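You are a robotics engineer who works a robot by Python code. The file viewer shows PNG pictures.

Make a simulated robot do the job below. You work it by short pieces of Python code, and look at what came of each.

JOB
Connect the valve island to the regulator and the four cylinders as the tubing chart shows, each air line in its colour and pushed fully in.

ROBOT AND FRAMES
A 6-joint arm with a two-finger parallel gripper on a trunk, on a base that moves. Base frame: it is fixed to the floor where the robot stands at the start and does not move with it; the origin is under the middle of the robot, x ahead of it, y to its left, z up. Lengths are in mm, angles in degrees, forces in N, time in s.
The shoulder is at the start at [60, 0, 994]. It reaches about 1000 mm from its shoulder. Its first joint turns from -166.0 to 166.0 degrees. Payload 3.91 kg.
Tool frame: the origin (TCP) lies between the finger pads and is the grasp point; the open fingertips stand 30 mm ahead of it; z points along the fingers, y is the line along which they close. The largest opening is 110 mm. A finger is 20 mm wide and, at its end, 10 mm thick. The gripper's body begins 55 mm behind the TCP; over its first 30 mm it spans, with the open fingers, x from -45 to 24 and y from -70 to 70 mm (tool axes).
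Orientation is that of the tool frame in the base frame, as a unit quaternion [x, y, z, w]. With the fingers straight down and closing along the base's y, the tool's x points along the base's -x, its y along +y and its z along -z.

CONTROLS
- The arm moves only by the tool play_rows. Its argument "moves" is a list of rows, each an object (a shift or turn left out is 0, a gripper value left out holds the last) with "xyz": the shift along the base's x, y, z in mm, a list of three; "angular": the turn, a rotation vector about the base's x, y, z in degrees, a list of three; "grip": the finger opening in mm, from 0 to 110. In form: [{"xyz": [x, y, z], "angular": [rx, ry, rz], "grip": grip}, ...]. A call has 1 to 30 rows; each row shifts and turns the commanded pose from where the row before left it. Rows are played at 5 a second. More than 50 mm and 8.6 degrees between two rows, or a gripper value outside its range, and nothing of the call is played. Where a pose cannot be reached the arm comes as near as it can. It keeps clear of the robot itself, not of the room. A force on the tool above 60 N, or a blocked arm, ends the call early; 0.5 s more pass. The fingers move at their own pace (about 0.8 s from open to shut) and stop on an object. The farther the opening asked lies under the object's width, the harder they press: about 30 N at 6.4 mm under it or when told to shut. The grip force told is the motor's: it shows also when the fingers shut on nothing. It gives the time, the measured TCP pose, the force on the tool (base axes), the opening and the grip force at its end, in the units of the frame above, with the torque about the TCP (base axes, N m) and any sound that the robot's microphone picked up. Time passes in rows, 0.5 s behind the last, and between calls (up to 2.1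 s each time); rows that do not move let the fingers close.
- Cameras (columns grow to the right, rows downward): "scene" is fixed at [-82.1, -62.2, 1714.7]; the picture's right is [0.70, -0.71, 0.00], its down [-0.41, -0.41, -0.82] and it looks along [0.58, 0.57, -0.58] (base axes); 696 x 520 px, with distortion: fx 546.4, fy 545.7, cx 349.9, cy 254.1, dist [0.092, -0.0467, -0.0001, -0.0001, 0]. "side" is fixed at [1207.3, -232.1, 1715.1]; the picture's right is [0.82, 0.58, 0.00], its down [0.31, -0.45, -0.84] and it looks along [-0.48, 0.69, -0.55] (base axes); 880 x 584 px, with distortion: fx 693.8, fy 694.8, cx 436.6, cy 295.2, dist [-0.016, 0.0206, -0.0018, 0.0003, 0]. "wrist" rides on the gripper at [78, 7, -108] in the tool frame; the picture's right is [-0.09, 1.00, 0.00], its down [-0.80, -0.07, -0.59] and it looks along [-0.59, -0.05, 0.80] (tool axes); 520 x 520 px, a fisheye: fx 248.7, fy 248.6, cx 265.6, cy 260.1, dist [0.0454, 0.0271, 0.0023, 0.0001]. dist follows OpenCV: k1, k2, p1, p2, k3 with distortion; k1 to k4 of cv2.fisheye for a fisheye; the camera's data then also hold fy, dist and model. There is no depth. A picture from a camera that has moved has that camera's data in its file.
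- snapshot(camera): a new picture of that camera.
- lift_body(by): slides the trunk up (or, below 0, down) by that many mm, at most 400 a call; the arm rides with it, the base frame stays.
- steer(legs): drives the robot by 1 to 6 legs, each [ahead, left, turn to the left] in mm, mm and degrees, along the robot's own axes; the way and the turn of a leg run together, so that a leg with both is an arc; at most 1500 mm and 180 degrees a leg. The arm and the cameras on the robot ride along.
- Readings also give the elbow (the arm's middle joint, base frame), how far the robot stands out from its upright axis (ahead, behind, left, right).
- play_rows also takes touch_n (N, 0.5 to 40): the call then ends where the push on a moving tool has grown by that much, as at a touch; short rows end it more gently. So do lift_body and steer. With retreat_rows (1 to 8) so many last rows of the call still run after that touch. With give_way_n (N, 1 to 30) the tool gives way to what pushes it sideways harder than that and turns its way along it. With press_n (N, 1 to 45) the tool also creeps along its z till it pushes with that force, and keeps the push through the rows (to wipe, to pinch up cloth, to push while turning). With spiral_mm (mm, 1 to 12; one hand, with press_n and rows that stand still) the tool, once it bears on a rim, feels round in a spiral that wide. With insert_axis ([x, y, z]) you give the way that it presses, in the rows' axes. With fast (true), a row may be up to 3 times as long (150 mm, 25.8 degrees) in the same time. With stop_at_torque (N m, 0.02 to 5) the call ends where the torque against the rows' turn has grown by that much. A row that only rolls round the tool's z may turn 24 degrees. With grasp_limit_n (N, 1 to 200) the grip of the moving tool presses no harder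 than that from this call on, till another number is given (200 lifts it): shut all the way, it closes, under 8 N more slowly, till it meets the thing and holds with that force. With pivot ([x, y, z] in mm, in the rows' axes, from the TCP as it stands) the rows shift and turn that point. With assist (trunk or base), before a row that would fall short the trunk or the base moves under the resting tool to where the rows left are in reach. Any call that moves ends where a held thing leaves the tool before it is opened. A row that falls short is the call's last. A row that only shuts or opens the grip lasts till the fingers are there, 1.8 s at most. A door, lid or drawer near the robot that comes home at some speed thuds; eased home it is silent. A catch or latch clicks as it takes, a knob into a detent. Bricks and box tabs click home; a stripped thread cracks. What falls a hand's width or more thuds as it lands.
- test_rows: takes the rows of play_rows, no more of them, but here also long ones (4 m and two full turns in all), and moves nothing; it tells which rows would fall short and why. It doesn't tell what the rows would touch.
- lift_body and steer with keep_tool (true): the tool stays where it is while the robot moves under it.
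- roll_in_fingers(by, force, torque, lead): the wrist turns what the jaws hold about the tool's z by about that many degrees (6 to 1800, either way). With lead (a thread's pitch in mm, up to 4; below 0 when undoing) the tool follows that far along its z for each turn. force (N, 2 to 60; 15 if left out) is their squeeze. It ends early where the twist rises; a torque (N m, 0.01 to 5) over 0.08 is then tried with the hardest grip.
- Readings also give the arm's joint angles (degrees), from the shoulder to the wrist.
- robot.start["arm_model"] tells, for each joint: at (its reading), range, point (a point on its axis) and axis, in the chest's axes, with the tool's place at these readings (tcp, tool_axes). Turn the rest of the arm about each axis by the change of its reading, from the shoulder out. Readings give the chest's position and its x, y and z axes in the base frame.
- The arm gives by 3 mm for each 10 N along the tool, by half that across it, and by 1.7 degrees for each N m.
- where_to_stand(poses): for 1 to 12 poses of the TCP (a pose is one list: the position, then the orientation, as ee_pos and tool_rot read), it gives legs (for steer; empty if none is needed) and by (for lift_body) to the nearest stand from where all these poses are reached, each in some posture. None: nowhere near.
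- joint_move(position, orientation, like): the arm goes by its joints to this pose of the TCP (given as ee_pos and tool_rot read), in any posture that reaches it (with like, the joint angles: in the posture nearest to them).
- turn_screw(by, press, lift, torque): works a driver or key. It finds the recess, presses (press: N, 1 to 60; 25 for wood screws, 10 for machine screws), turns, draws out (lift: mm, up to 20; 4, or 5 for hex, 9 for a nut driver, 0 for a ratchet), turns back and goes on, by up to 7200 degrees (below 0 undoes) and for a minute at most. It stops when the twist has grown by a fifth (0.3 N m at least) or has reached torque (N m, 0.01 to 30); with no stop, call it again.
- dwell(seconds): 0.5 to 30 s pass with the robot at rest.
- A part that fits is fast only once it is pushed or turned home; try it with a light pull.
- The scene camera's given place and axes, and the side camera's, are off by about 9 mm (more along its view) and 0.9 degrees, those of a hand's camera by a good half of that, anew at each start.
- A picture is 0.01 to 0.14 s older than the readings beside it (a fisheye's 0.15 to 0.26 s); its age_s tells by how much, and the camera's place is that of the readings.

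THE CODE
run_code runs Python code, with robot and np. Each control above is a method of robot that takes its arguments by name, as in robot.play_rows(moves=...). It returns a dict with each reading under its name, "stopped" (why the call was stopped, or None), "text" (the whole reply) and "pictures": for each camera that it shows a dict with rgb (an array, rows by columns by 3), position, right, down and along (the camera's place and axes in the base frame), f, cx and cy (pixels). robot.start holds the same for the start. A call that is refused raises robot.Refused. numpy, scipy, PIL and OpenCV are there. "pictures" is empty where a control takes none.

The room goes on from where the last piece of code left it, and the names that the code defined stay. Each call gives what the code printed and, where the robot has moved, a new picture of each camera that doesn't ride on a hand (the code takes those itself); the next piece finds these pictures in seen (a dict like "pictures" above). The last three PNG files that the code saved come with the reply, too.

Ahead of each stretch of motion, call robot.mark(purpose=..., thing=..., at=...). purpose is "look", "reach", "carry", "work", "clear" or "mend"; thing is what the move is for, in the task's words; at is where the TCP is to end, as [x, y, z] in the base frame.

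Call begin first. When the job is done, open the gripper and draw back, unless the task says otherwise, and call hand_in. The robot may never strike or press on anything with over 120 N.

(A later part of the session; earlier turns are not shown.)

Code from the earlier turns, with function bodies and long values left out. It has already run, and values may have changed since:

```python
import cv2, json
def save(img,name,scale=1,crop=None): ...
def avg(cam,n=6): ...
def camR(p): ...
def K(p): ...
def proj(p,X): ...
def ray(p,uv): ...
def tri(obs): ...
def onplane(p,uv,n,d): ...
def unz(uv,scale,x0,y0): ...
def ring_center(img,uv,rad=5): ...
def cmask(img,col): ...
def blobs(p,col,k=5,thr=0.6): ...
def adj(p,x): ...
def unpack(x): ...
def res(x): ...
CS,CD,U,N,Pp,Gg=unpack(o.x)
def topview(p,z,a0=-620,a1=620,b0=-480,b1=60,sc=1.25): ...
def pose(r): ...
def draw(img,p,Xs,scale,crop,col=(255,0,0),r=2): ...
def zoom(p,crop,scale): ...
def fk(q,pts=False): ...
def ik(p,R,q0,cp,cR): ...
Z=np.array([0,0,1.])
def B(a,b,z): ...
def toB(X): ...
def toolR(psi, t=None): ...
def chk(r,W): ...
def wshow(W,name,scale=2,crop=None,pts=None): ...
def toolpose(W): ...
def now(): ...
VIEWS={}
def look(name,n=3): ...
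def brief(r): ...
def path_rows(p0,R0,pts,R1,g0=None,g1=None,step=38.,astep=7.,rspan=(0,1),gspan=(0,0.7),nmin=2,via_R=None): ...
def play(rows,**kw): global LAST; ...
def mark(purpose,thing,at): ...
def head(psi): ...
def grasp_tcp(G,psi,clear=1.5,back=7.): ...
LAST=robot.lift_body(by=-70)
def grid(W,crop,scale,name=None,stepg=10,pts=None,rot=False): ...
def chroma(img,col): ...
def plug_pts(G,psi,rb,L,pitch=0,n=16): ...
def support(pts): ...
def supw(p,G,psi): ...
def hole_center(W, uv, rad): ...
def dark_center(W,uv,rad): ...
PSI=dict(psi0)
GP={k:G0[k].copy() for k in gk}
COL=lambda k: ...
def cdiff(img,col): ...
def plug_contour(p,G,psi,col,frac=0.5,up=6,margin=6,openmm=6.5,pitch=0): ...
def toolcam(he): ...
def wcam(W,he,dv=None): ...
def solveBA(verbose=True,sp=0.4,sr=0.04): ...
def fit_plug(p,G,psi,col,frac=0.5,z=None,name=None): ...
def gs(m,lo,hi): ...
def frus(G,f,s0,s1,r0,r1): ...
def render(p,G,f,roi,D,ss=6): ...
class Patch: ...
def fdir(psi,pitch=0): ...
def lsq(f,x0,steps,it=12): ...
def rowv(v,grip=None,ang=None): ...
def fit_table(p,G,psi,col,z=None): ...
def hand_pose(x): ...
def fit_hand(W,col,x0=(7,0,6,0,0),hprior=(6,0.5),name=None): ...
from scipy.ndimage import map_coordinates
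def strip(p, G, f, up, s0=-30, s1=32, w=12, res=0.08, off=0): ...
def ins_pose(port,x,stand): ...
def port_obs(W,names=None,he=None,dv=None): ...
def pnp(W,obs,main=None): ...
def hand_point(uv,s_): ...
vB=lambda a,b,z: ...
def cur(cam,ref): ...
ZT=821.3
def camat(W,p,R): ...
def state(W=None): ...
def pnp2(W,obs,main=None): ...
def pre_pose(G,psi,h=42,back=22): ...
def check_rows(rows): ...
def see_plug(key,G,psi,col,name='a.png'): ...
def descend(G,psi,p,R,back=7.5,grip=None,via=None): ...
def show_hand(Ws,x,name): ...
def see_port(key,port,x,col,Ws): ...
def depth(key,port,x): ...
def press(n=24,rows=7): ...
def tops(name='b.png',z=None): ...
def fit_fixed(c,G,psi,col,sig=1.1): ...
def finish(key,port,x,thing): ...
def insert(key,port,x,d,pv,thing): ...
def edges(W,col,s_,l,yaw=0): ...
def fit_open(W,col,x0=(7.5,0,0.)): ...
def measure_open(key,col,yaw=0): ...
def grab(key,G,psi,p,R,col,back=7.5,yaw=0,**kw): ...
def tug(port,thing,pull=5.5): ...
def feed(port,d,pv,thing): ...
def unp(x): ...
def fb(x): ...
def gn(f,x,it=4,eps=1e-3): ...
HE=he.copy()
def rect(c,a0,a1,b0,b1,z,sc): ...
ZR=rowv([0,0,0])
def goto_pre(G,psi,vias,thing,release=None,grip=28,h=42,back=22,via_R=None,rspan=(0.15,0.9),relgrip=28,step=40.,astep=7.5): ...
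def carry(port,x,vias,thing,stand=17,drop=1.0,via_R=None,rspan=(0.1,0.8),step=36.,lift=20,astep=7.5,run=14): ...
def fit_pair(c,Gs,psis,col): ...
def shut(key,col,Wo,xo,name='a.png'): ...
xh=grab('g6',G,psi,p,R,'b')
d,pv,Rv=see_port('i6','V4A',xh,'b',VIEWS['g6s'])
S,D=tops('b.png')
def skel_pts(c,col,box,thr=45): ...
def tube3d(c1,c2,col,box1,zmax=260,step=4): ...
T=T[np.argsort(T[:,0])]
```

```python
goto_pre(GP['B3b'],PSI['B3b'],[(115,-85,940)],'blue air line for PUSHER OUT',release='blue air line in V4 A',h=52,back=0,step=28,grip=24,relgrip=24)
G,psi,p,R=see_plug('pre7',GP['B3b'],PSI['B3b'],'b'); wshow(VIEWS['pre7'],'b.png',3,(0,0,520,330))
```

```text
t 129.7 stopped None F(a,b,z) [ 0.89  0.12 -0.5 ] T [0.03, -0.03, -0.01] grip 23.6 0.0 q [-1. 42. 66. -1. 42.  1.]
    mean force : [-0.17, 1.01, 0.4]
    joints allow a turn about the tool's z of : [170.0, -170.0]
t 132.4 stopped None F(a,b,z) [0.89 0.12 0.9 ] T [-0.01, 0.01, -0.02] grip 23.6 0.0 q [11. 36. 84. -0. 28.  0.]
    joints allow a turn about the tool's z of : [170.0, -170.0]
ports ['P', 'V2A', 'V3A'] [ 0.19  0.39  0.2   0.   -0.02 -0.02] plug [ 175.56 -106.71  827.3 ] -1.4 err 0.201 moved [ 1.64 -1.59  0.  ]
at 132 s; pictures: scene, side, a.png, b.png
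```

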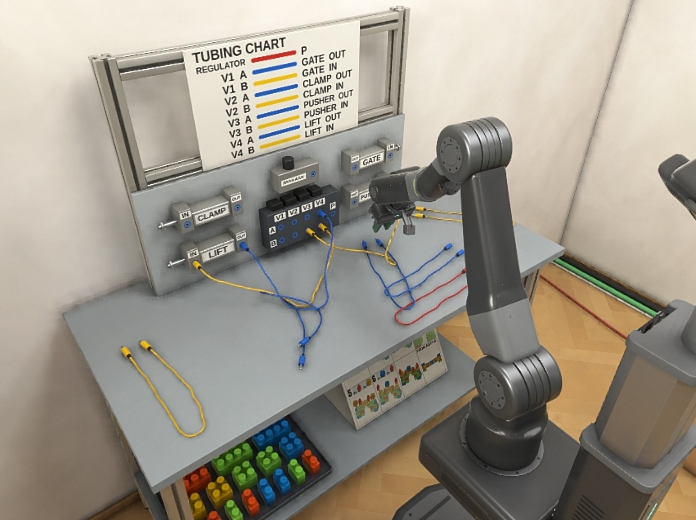

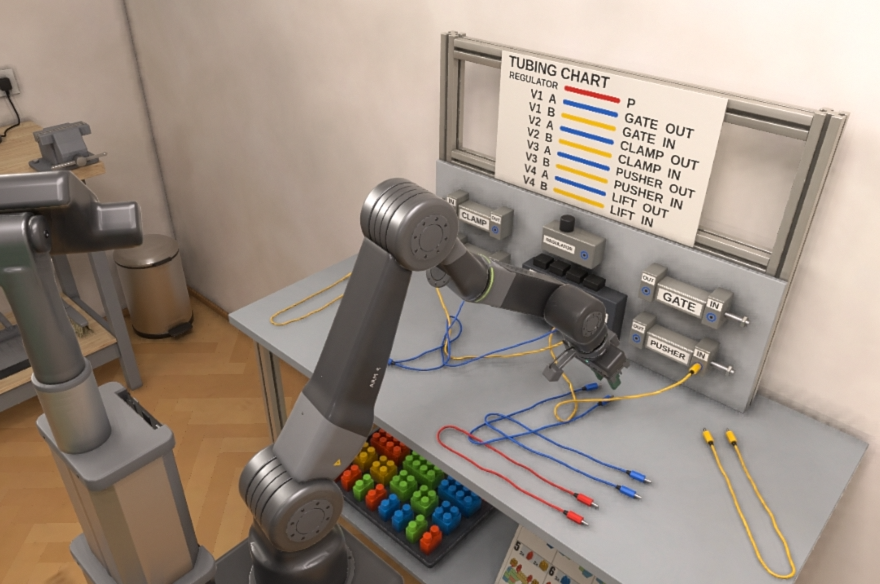

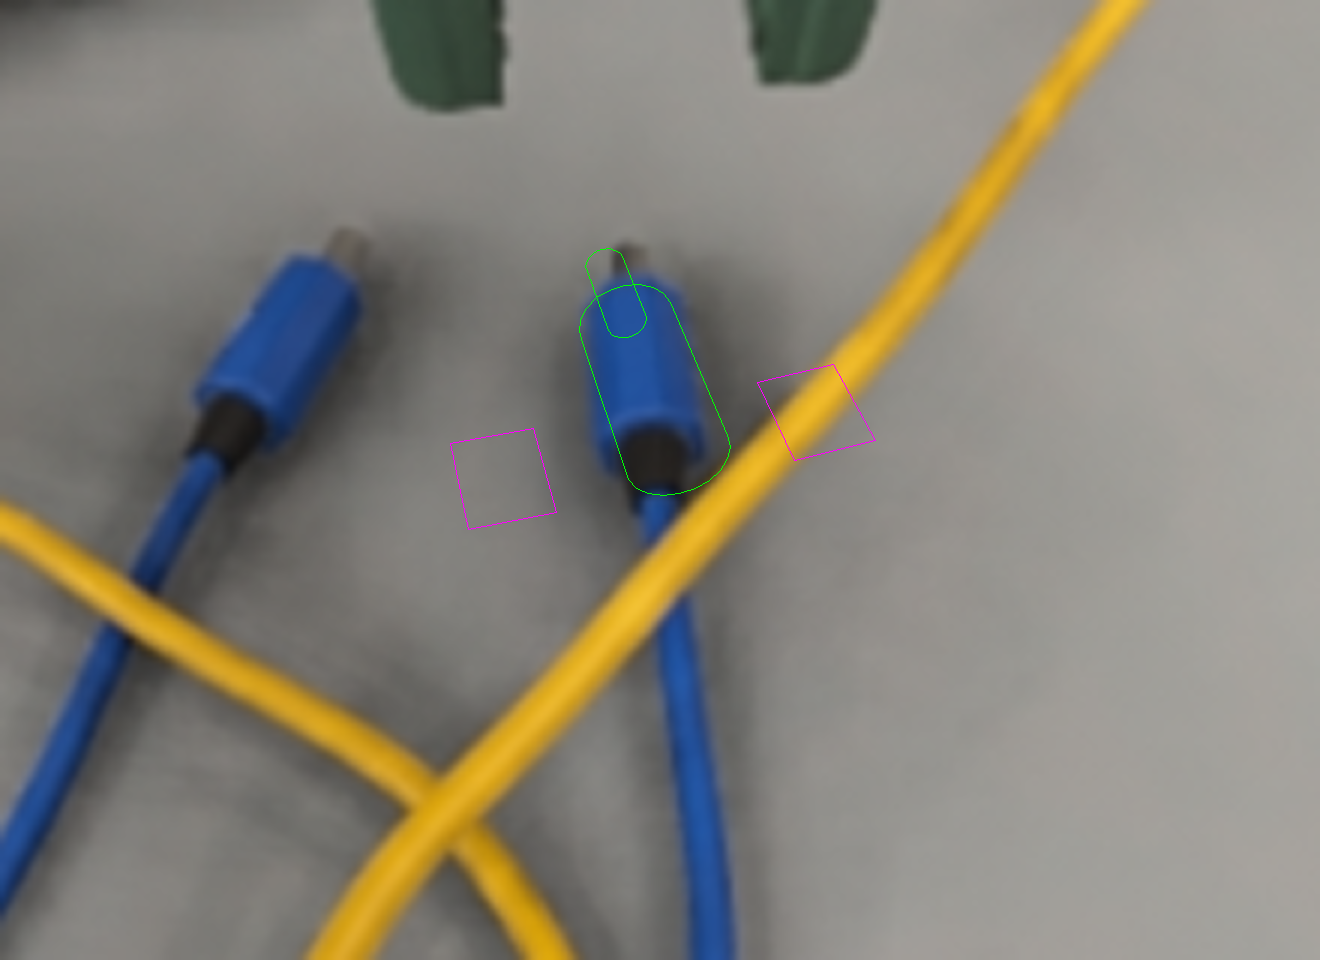

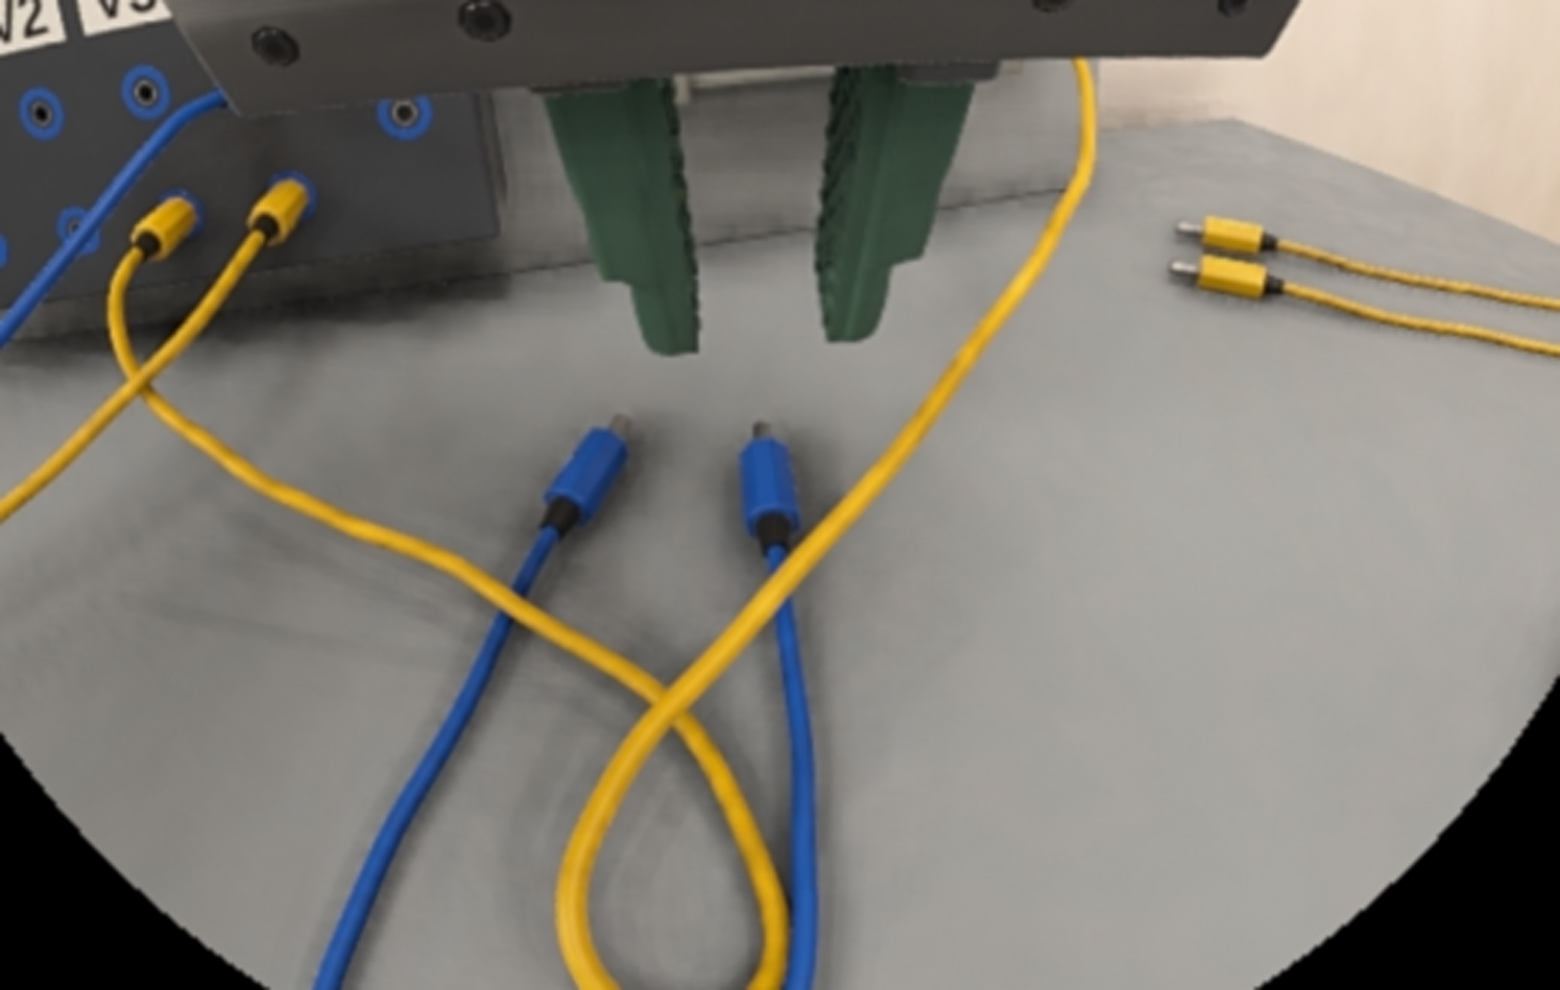

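```python
class Patch(Patch):
    def __init__(s_,p,G,f,col,D=None,margin=3):
        super().__init__(p,G,f,col,D,margin); x0,y0,x1,y1=s_.roi; sub=p['rgb'][y0:y1,x0:x1]
        bad=(s_.obs<-28)
        if col=='b': bad=cdiff(sub,'y')>40
        elif col=='y': bad=cdiff(sub,'b')>18
        else: bad=(cdiff(sub,'b')>18)|((sub[...,1].astype(int)-sub[...,2])>45)
        s_.m&=~(cv2.dilate(bad.astype(np.uint8),np.ones((5,5),np.uint8))>0)
        yy,xx=np.nonzero(s_.m); s_.x=(xx-xx.mean())/xx.std(); s_.y=(yy-yy.mean())/yy.std(); s_.o=s_.obs[s_.m]; s_.sc=np.percentile(s_.o,90)-np.percentile(s_.o,10)
G,psi,p,R=see_plug('pre7',GP['B3b'],PSI['B3b'],'b')
```

```text
ports ['P', 'V2A', 'V3A'] [ 0.18  0.39  0.2   0.   -0.02 -0.02] plug [ 175.05 -105.12  827.3 ] -11.2 err 0.029 moved [1.13 0.   0.  ]
at 132 s; pictures: a.png
```

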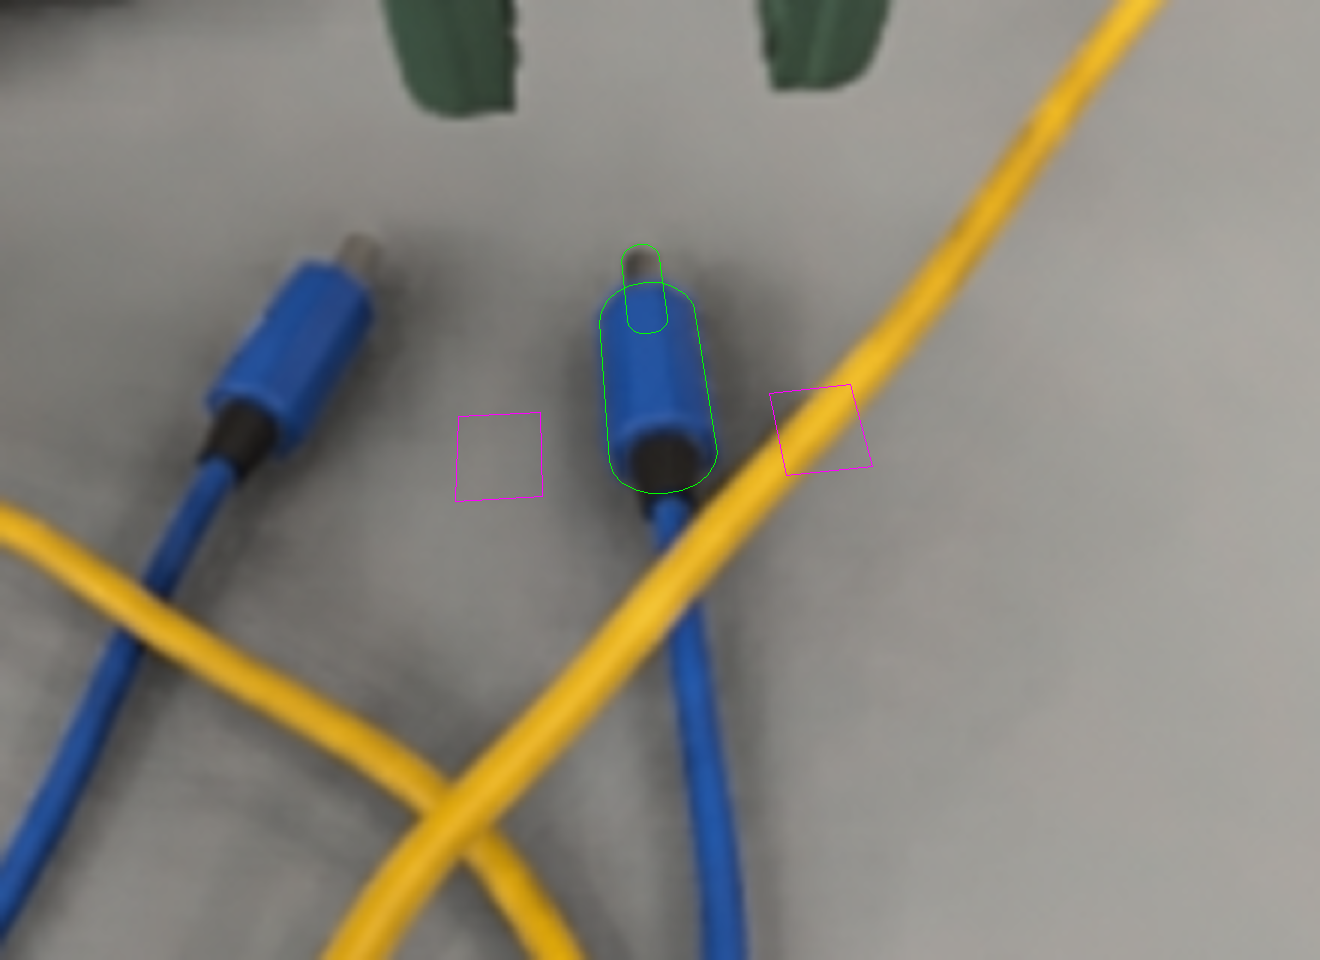

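```python
pg,_=grasp_tcp(G,psi,3.5,7.8)
xh=grab('g7',G,psi,p,R,'b',back=7.8,via=[pg+20*Z])
wshow(VIEWS['g7s'] if xh is not None else VIEWS['g7o'],'b.png',3,(0,0,520,330))
```

```text
t 135.8 stopped stopped in row 10: the force on the tool changed by as much as was asked; the commanded pose now lies on the row's line, as far along as the tool got F(a,b,z) [-0.18  0.58  0.9 ] T [0.02, 0.02, -0.03] grip 23.6 0.2 q [11. 41. 86. -1. 21.  1.]
    joints allow a turn about the tool's z of : [170.0, -170.0]
    stopped in row 10 : the force on the tool changed by as much as was asked; the commanded pose now lies on the row's line, as far along as the tool got
corner z 820.1 open fit s,l,yaw [ 7.14 -0.41 -0.46] 0.069
t 136.9 stopped None F(a,b,z) [ 0.26  0.34 -0.2 ] T [0.01, -0.03, 0.0] grip 11.7 29.7 q [11. 41. 86. -1. 21.  1.]
    mean force : [-0.03, 0.0, -0.09]
    joints allow a turn about the tool's z of : [170.0, -170.0]
edges [11.91 10.45] [11.76 10.38] in hand [ 7.14 -0.2   6.    0.2  -0.12]
at 137 s; pictures: scene, side, a.png, b.png
```

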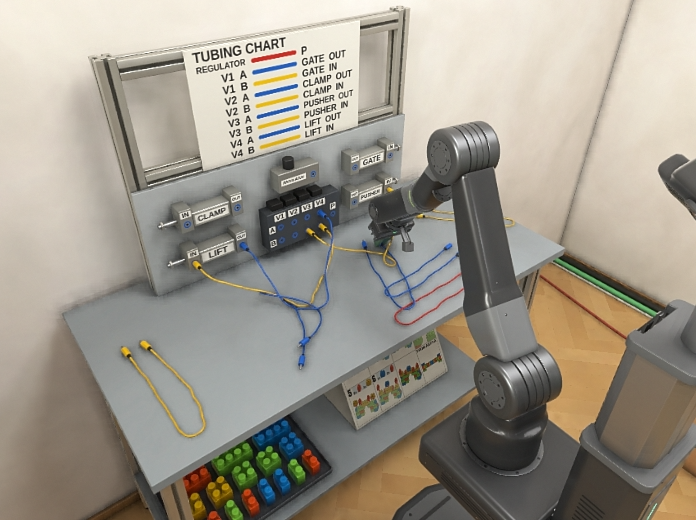

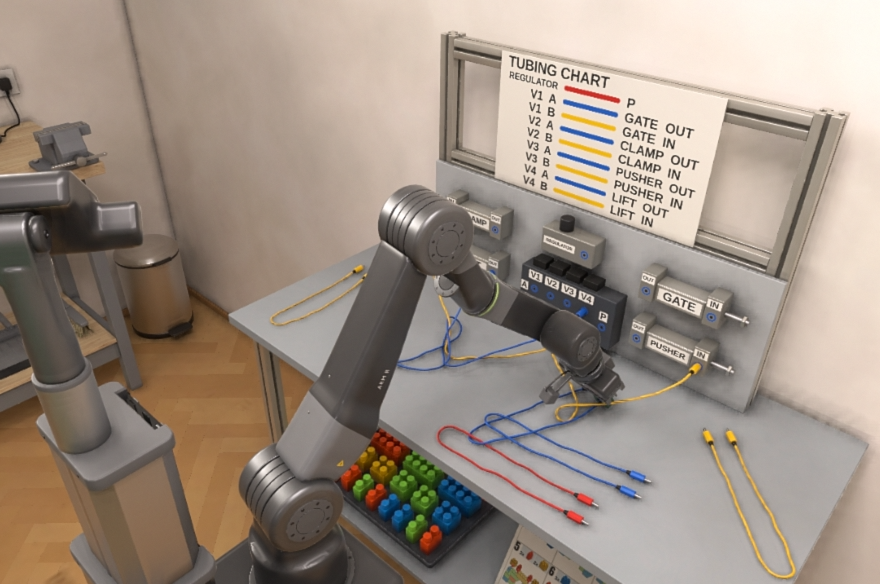

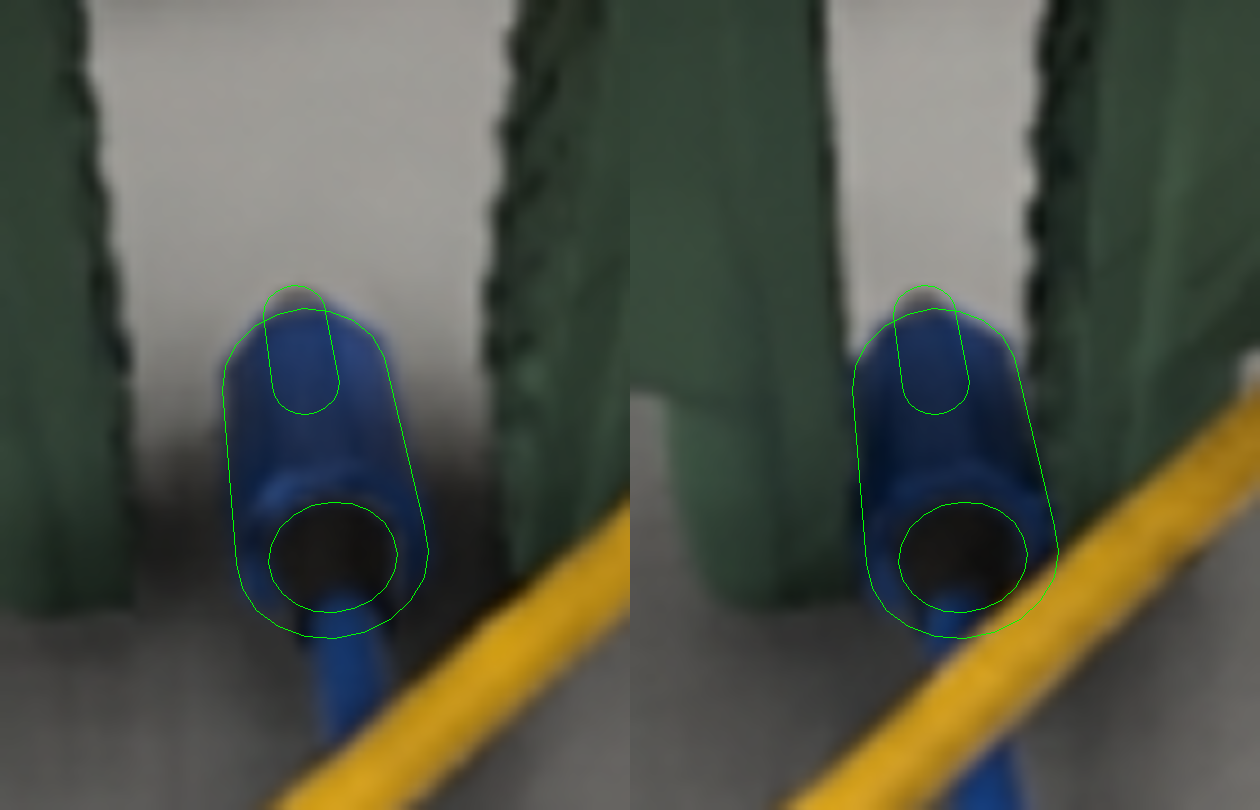

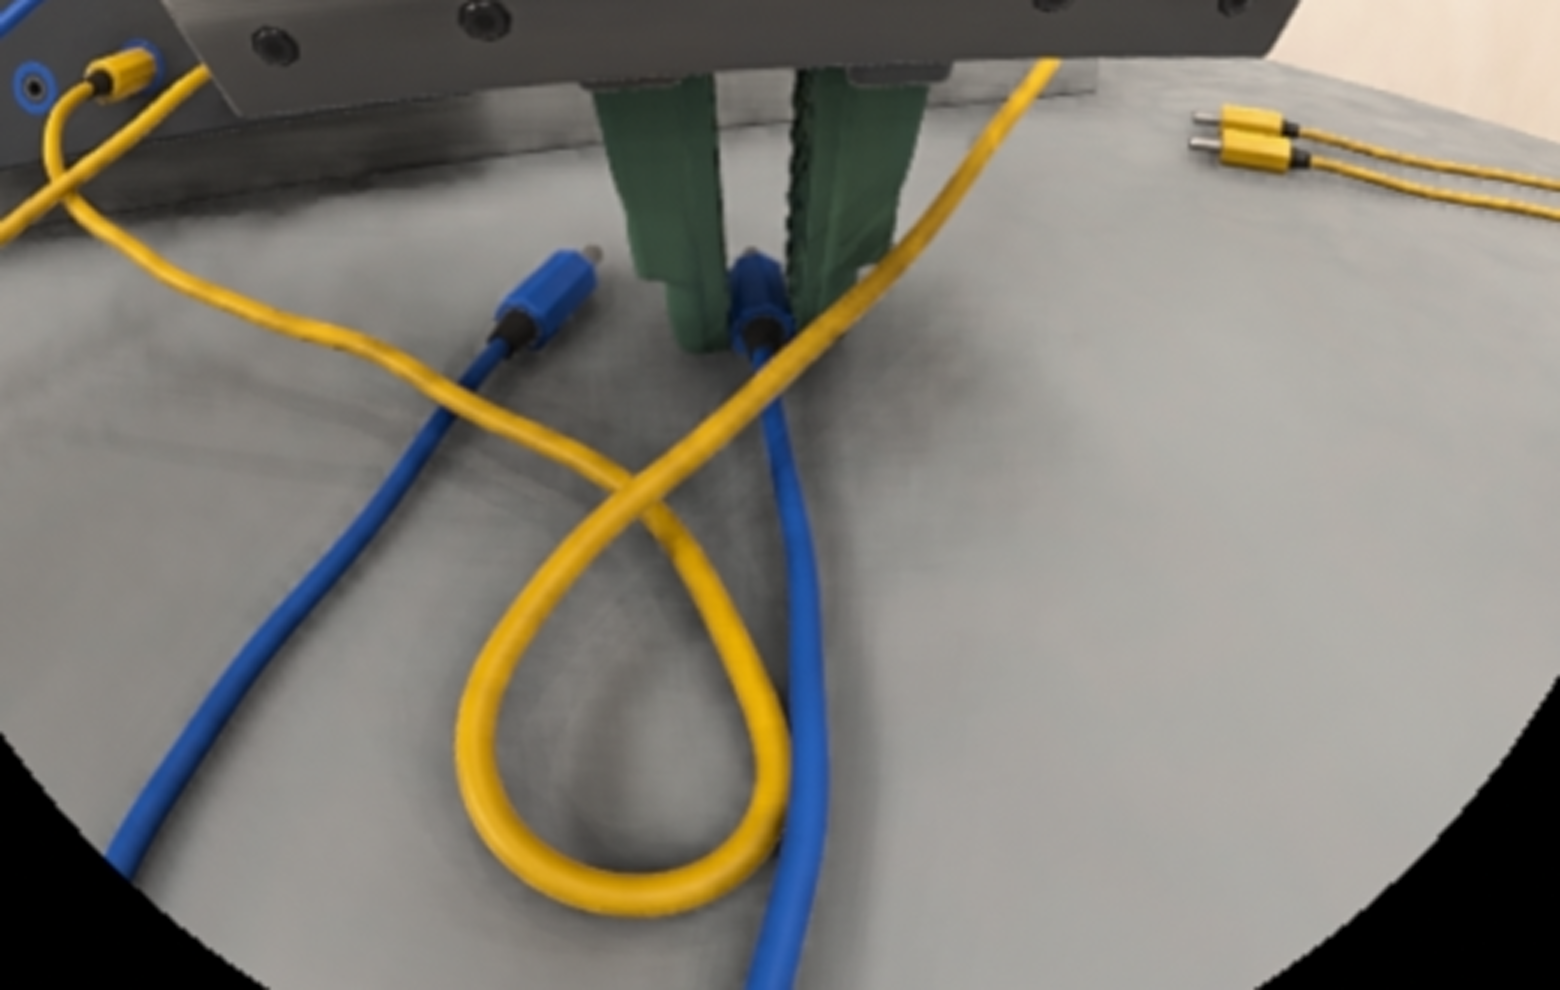

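```python
carry('PUSHER OUT',xh,[(172,-102,845),(169,-82,892)],'blue air line',step=24,lift=0)
d,pv,Rv=see_port('i7','PUSHER OUT',xh,'b',VIEWS['g7s'])
```

```text
t 139.2 stopped None F(a,b,z) [-0.27 -0.24  0.1 ] T [0.01, -0.01, 0.0] grip 11.7 29.2 q [ 11.  41.  67.   9.  41. -16.]
    mean force : [-0.3, -0.03, -0.1]
    joints allow a turn about the tool's z of : [180.0, -150.0]
pnp [ 0.28  0.45  0.88  0.01 -0.05  0.02] {'PUSHER OUT': [0.0, 0.0], 'P': [-0.1, 0.2], 'V2A': [-0.0, -0.2], 'V3A': [0.0, -0.1], 'V1B': [0.0, -0.0], 'V2B': [0.0, -0.0]} 
tip to hole [-0.03 16.15 -3.34] axis yaw,pitch [0.3  0.16] edges then/now [11.76 10.38] [11.73 10.31]
at 139 s; pictures: scene, side, a.png, b.png
```

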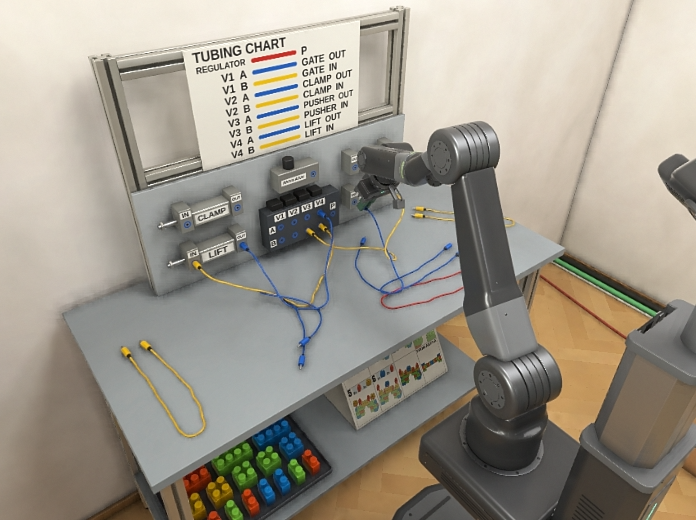

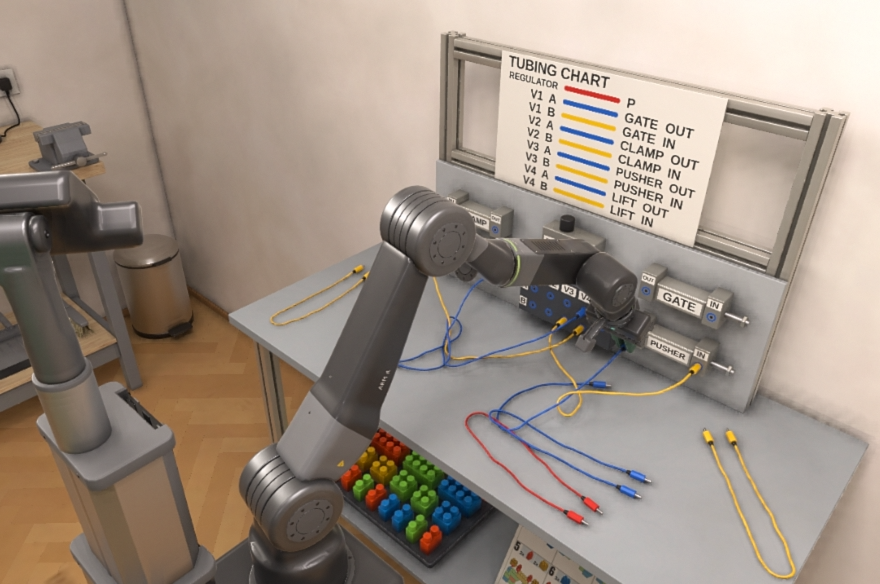

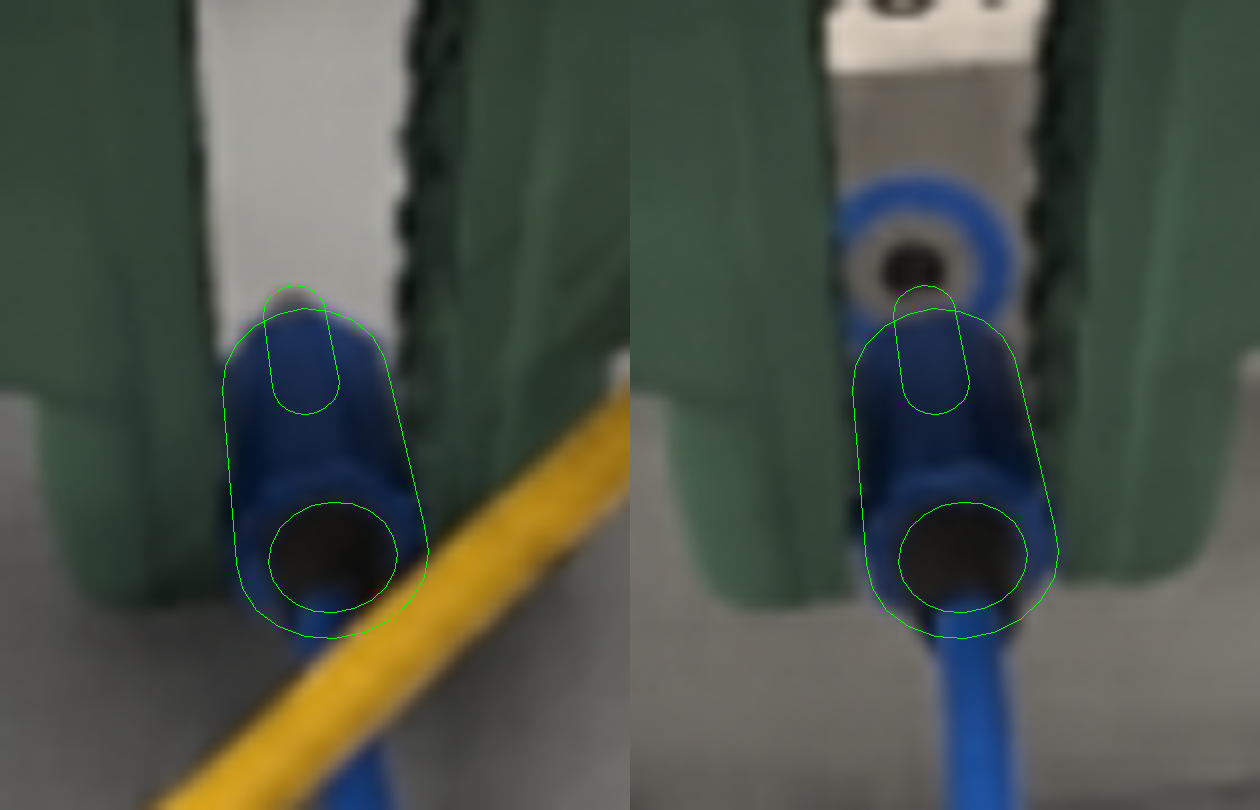

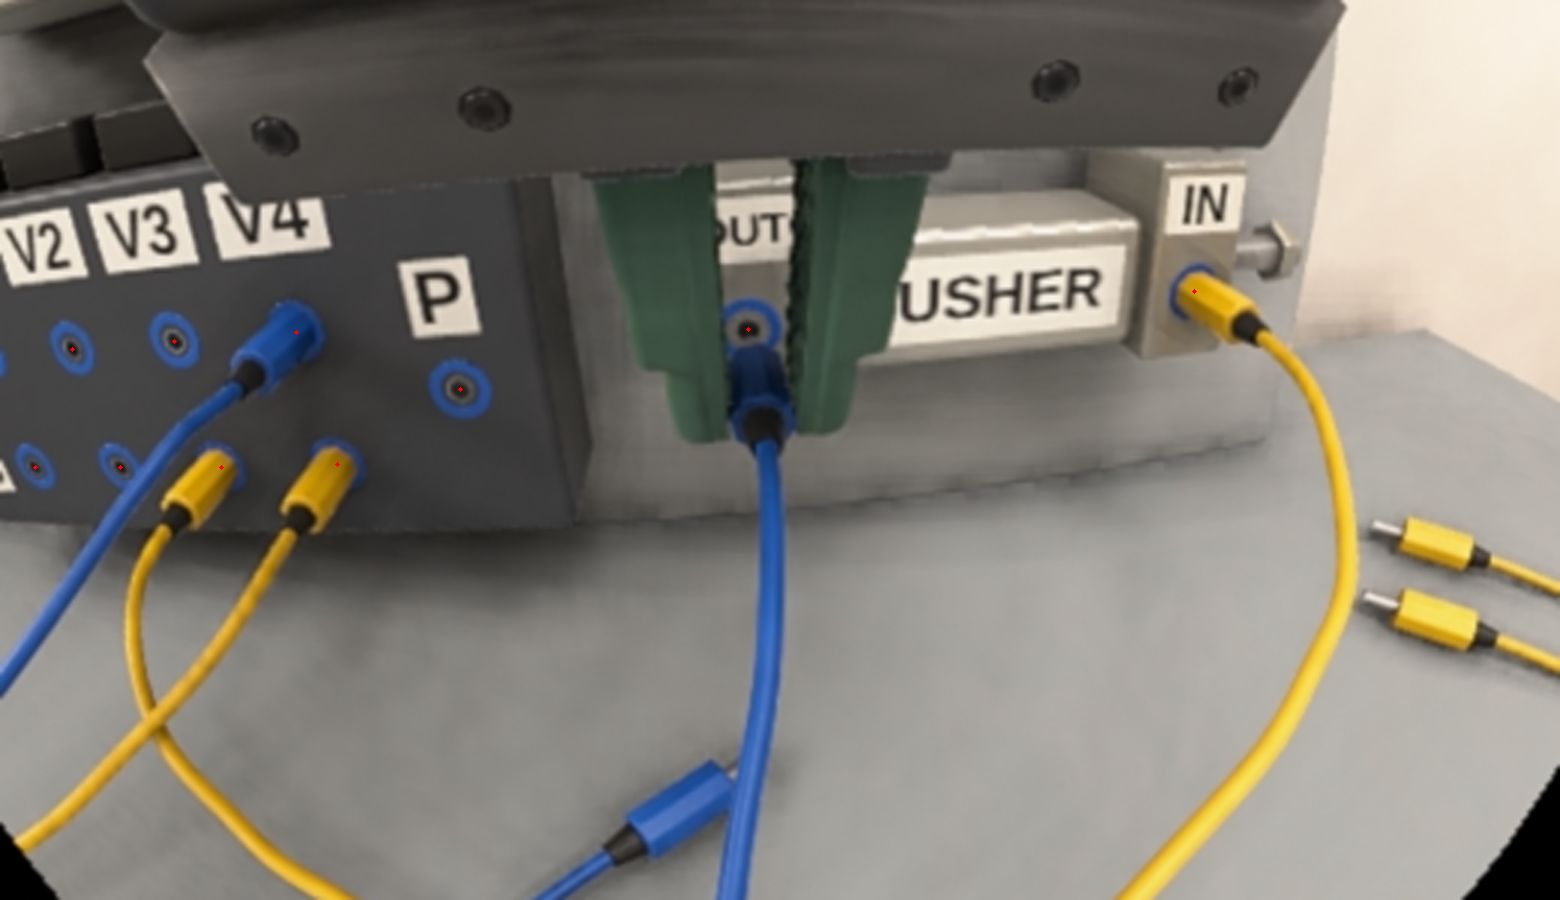

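```python
def near(key,port,x,d,pv,thing,fz=0.7):
    mark('work','push '+thing+' into '+port,pv+vB(d[0],d[1]+12,d[2])); run=d[1]-6
    play([rowv(vB(d[0]*w,run*u_,d[2]*w*fz)) for w,u_ in((.6,.4),(.4,.4),(0,.2))]+[ZR])
    dd=depth(key+'n',port,x); show_hand([VIEWS[key],VIEWS[key+'n']],x,'a.png'); return -dd
d2=near('i7','PUSHER OUT',xh,d,pv,'blue air line'); print(LAST['trunk travel left (down, up)'])
```

```text
t 140.1 stopped None F(a,b,z) [-0.3   0.77  0.4 ] T [0.02, 0.0, 0.02] grip 11.7 29.7 q [ 11.  42.  65.   9.  41. -15.]
    joints allow a turn about the tool's z of : [180.0, -150.0]
   tip vs hole [-0.1  -6.46 -0.05] ['P', 'V2A', 'V3A', 'V2B']
[-339.0, 201.0]
at 140 s; pictures: scene, side, a.png
```

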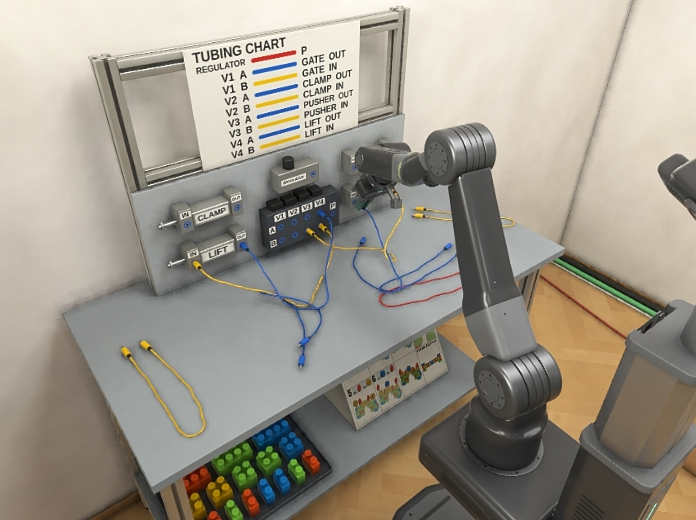

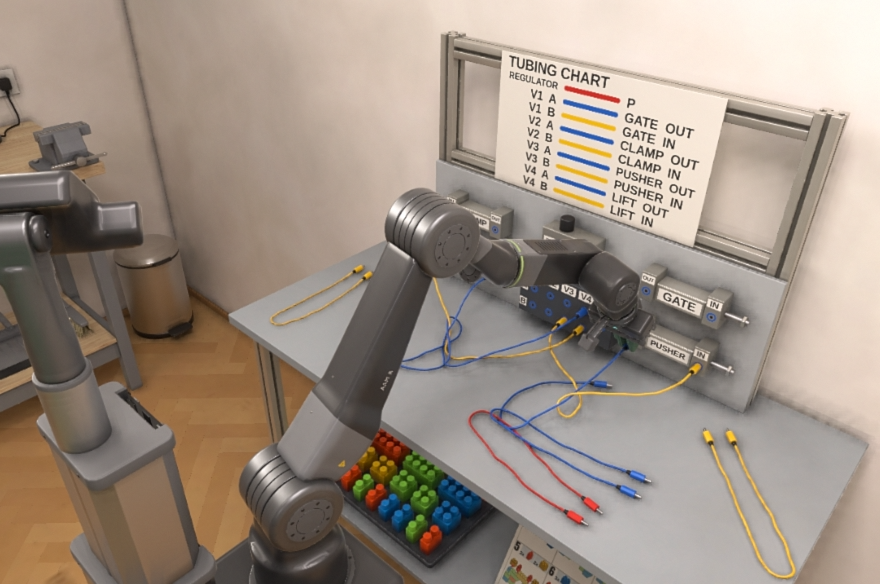

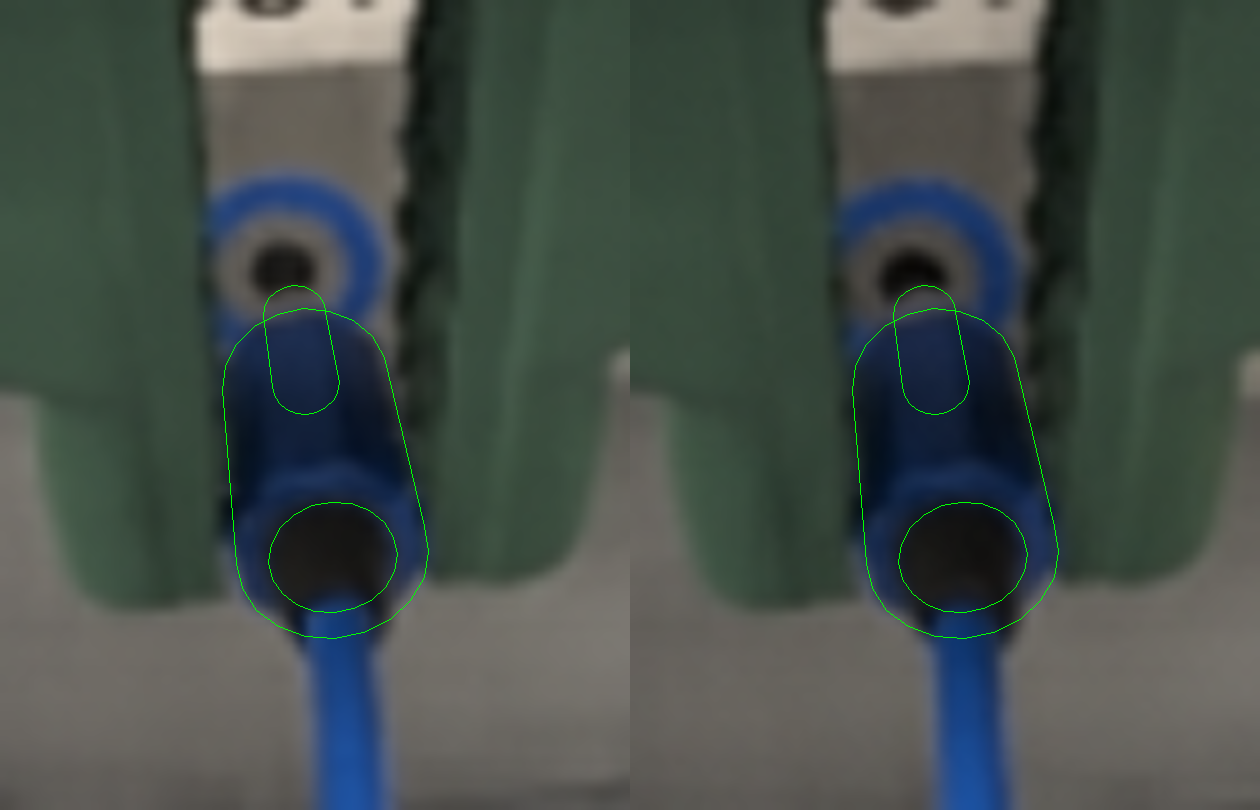

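```python
def feed2(d2): return play([rowv(vB(d2[0]*.6,2.2,d2[2]*.6)),rowv(vB(d2[0]*.4,2.2,d2[2]*.4))]+[rowv(2.2*N)]*7,touch_n=6)
feed2(d2+[0,0,0.3]); print(finish('i7','PUSHER OUT',xh,'blue air line'))
S,D=tops('b.png'); wshow(VIEWS['i7t'],'c.png',3,(0,0,520,330))
```

```text
t 142.0 stopped stopped in row 7: the force on the tool changed by as much as was asked; the commanded pose now lies on the row's line, as far along as the tool got F(a,b,z) [0.85 2.73 1.5 ] T [0.15, -0.05, 0.0] grip 11.1 29.7 q [ 11.  43.  63.   9.  42. -15.]
    joints allow a turn about the tool's z of : [180.0, -150.0]
    stopped in row 7 : the force on the tool changed by as much as was asked; the commanded pose now lies on the row's line, as far along as the tool got
   tip vs hole [-0.13  5.48  0.14] ['P', 'V3A', 'V2B']
t 143.8 stopped None F(a,b,z) [ -1.21 -22.35   3.1 ] T [-0.35, 0.04, 0.03] grip 11.1 30.2 q [ 10.  45.  60.   7.  44. -14.]
    mean force : [-1.43, -13.61, 3.78]
    joints allow a turn about the tool's z of : [180.0, -160.0]
    heard : snap
   tip vs hole [-0.02 11.69 -0.09] ['P', 'V3A', 'V2B']
t 144.9 stopped None F(a,b,z) [1.16 4.99 2.9 ] T [0.15, -0.08, -0.06] grip 11.1 29.7 q [ 10.  44.  62.   8.  42. -14.]
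    mean force : [1.94, 4.0, 2.55]
    joints allow a turn about the tool's z of : [180.0, -150.0]
   tip vs hole [ 0.04 11.74 -0.05] ['P', 'V3A', 'V2B']
True
at 145 s; pictures: scene, side, a.png, b.png, c.png
```

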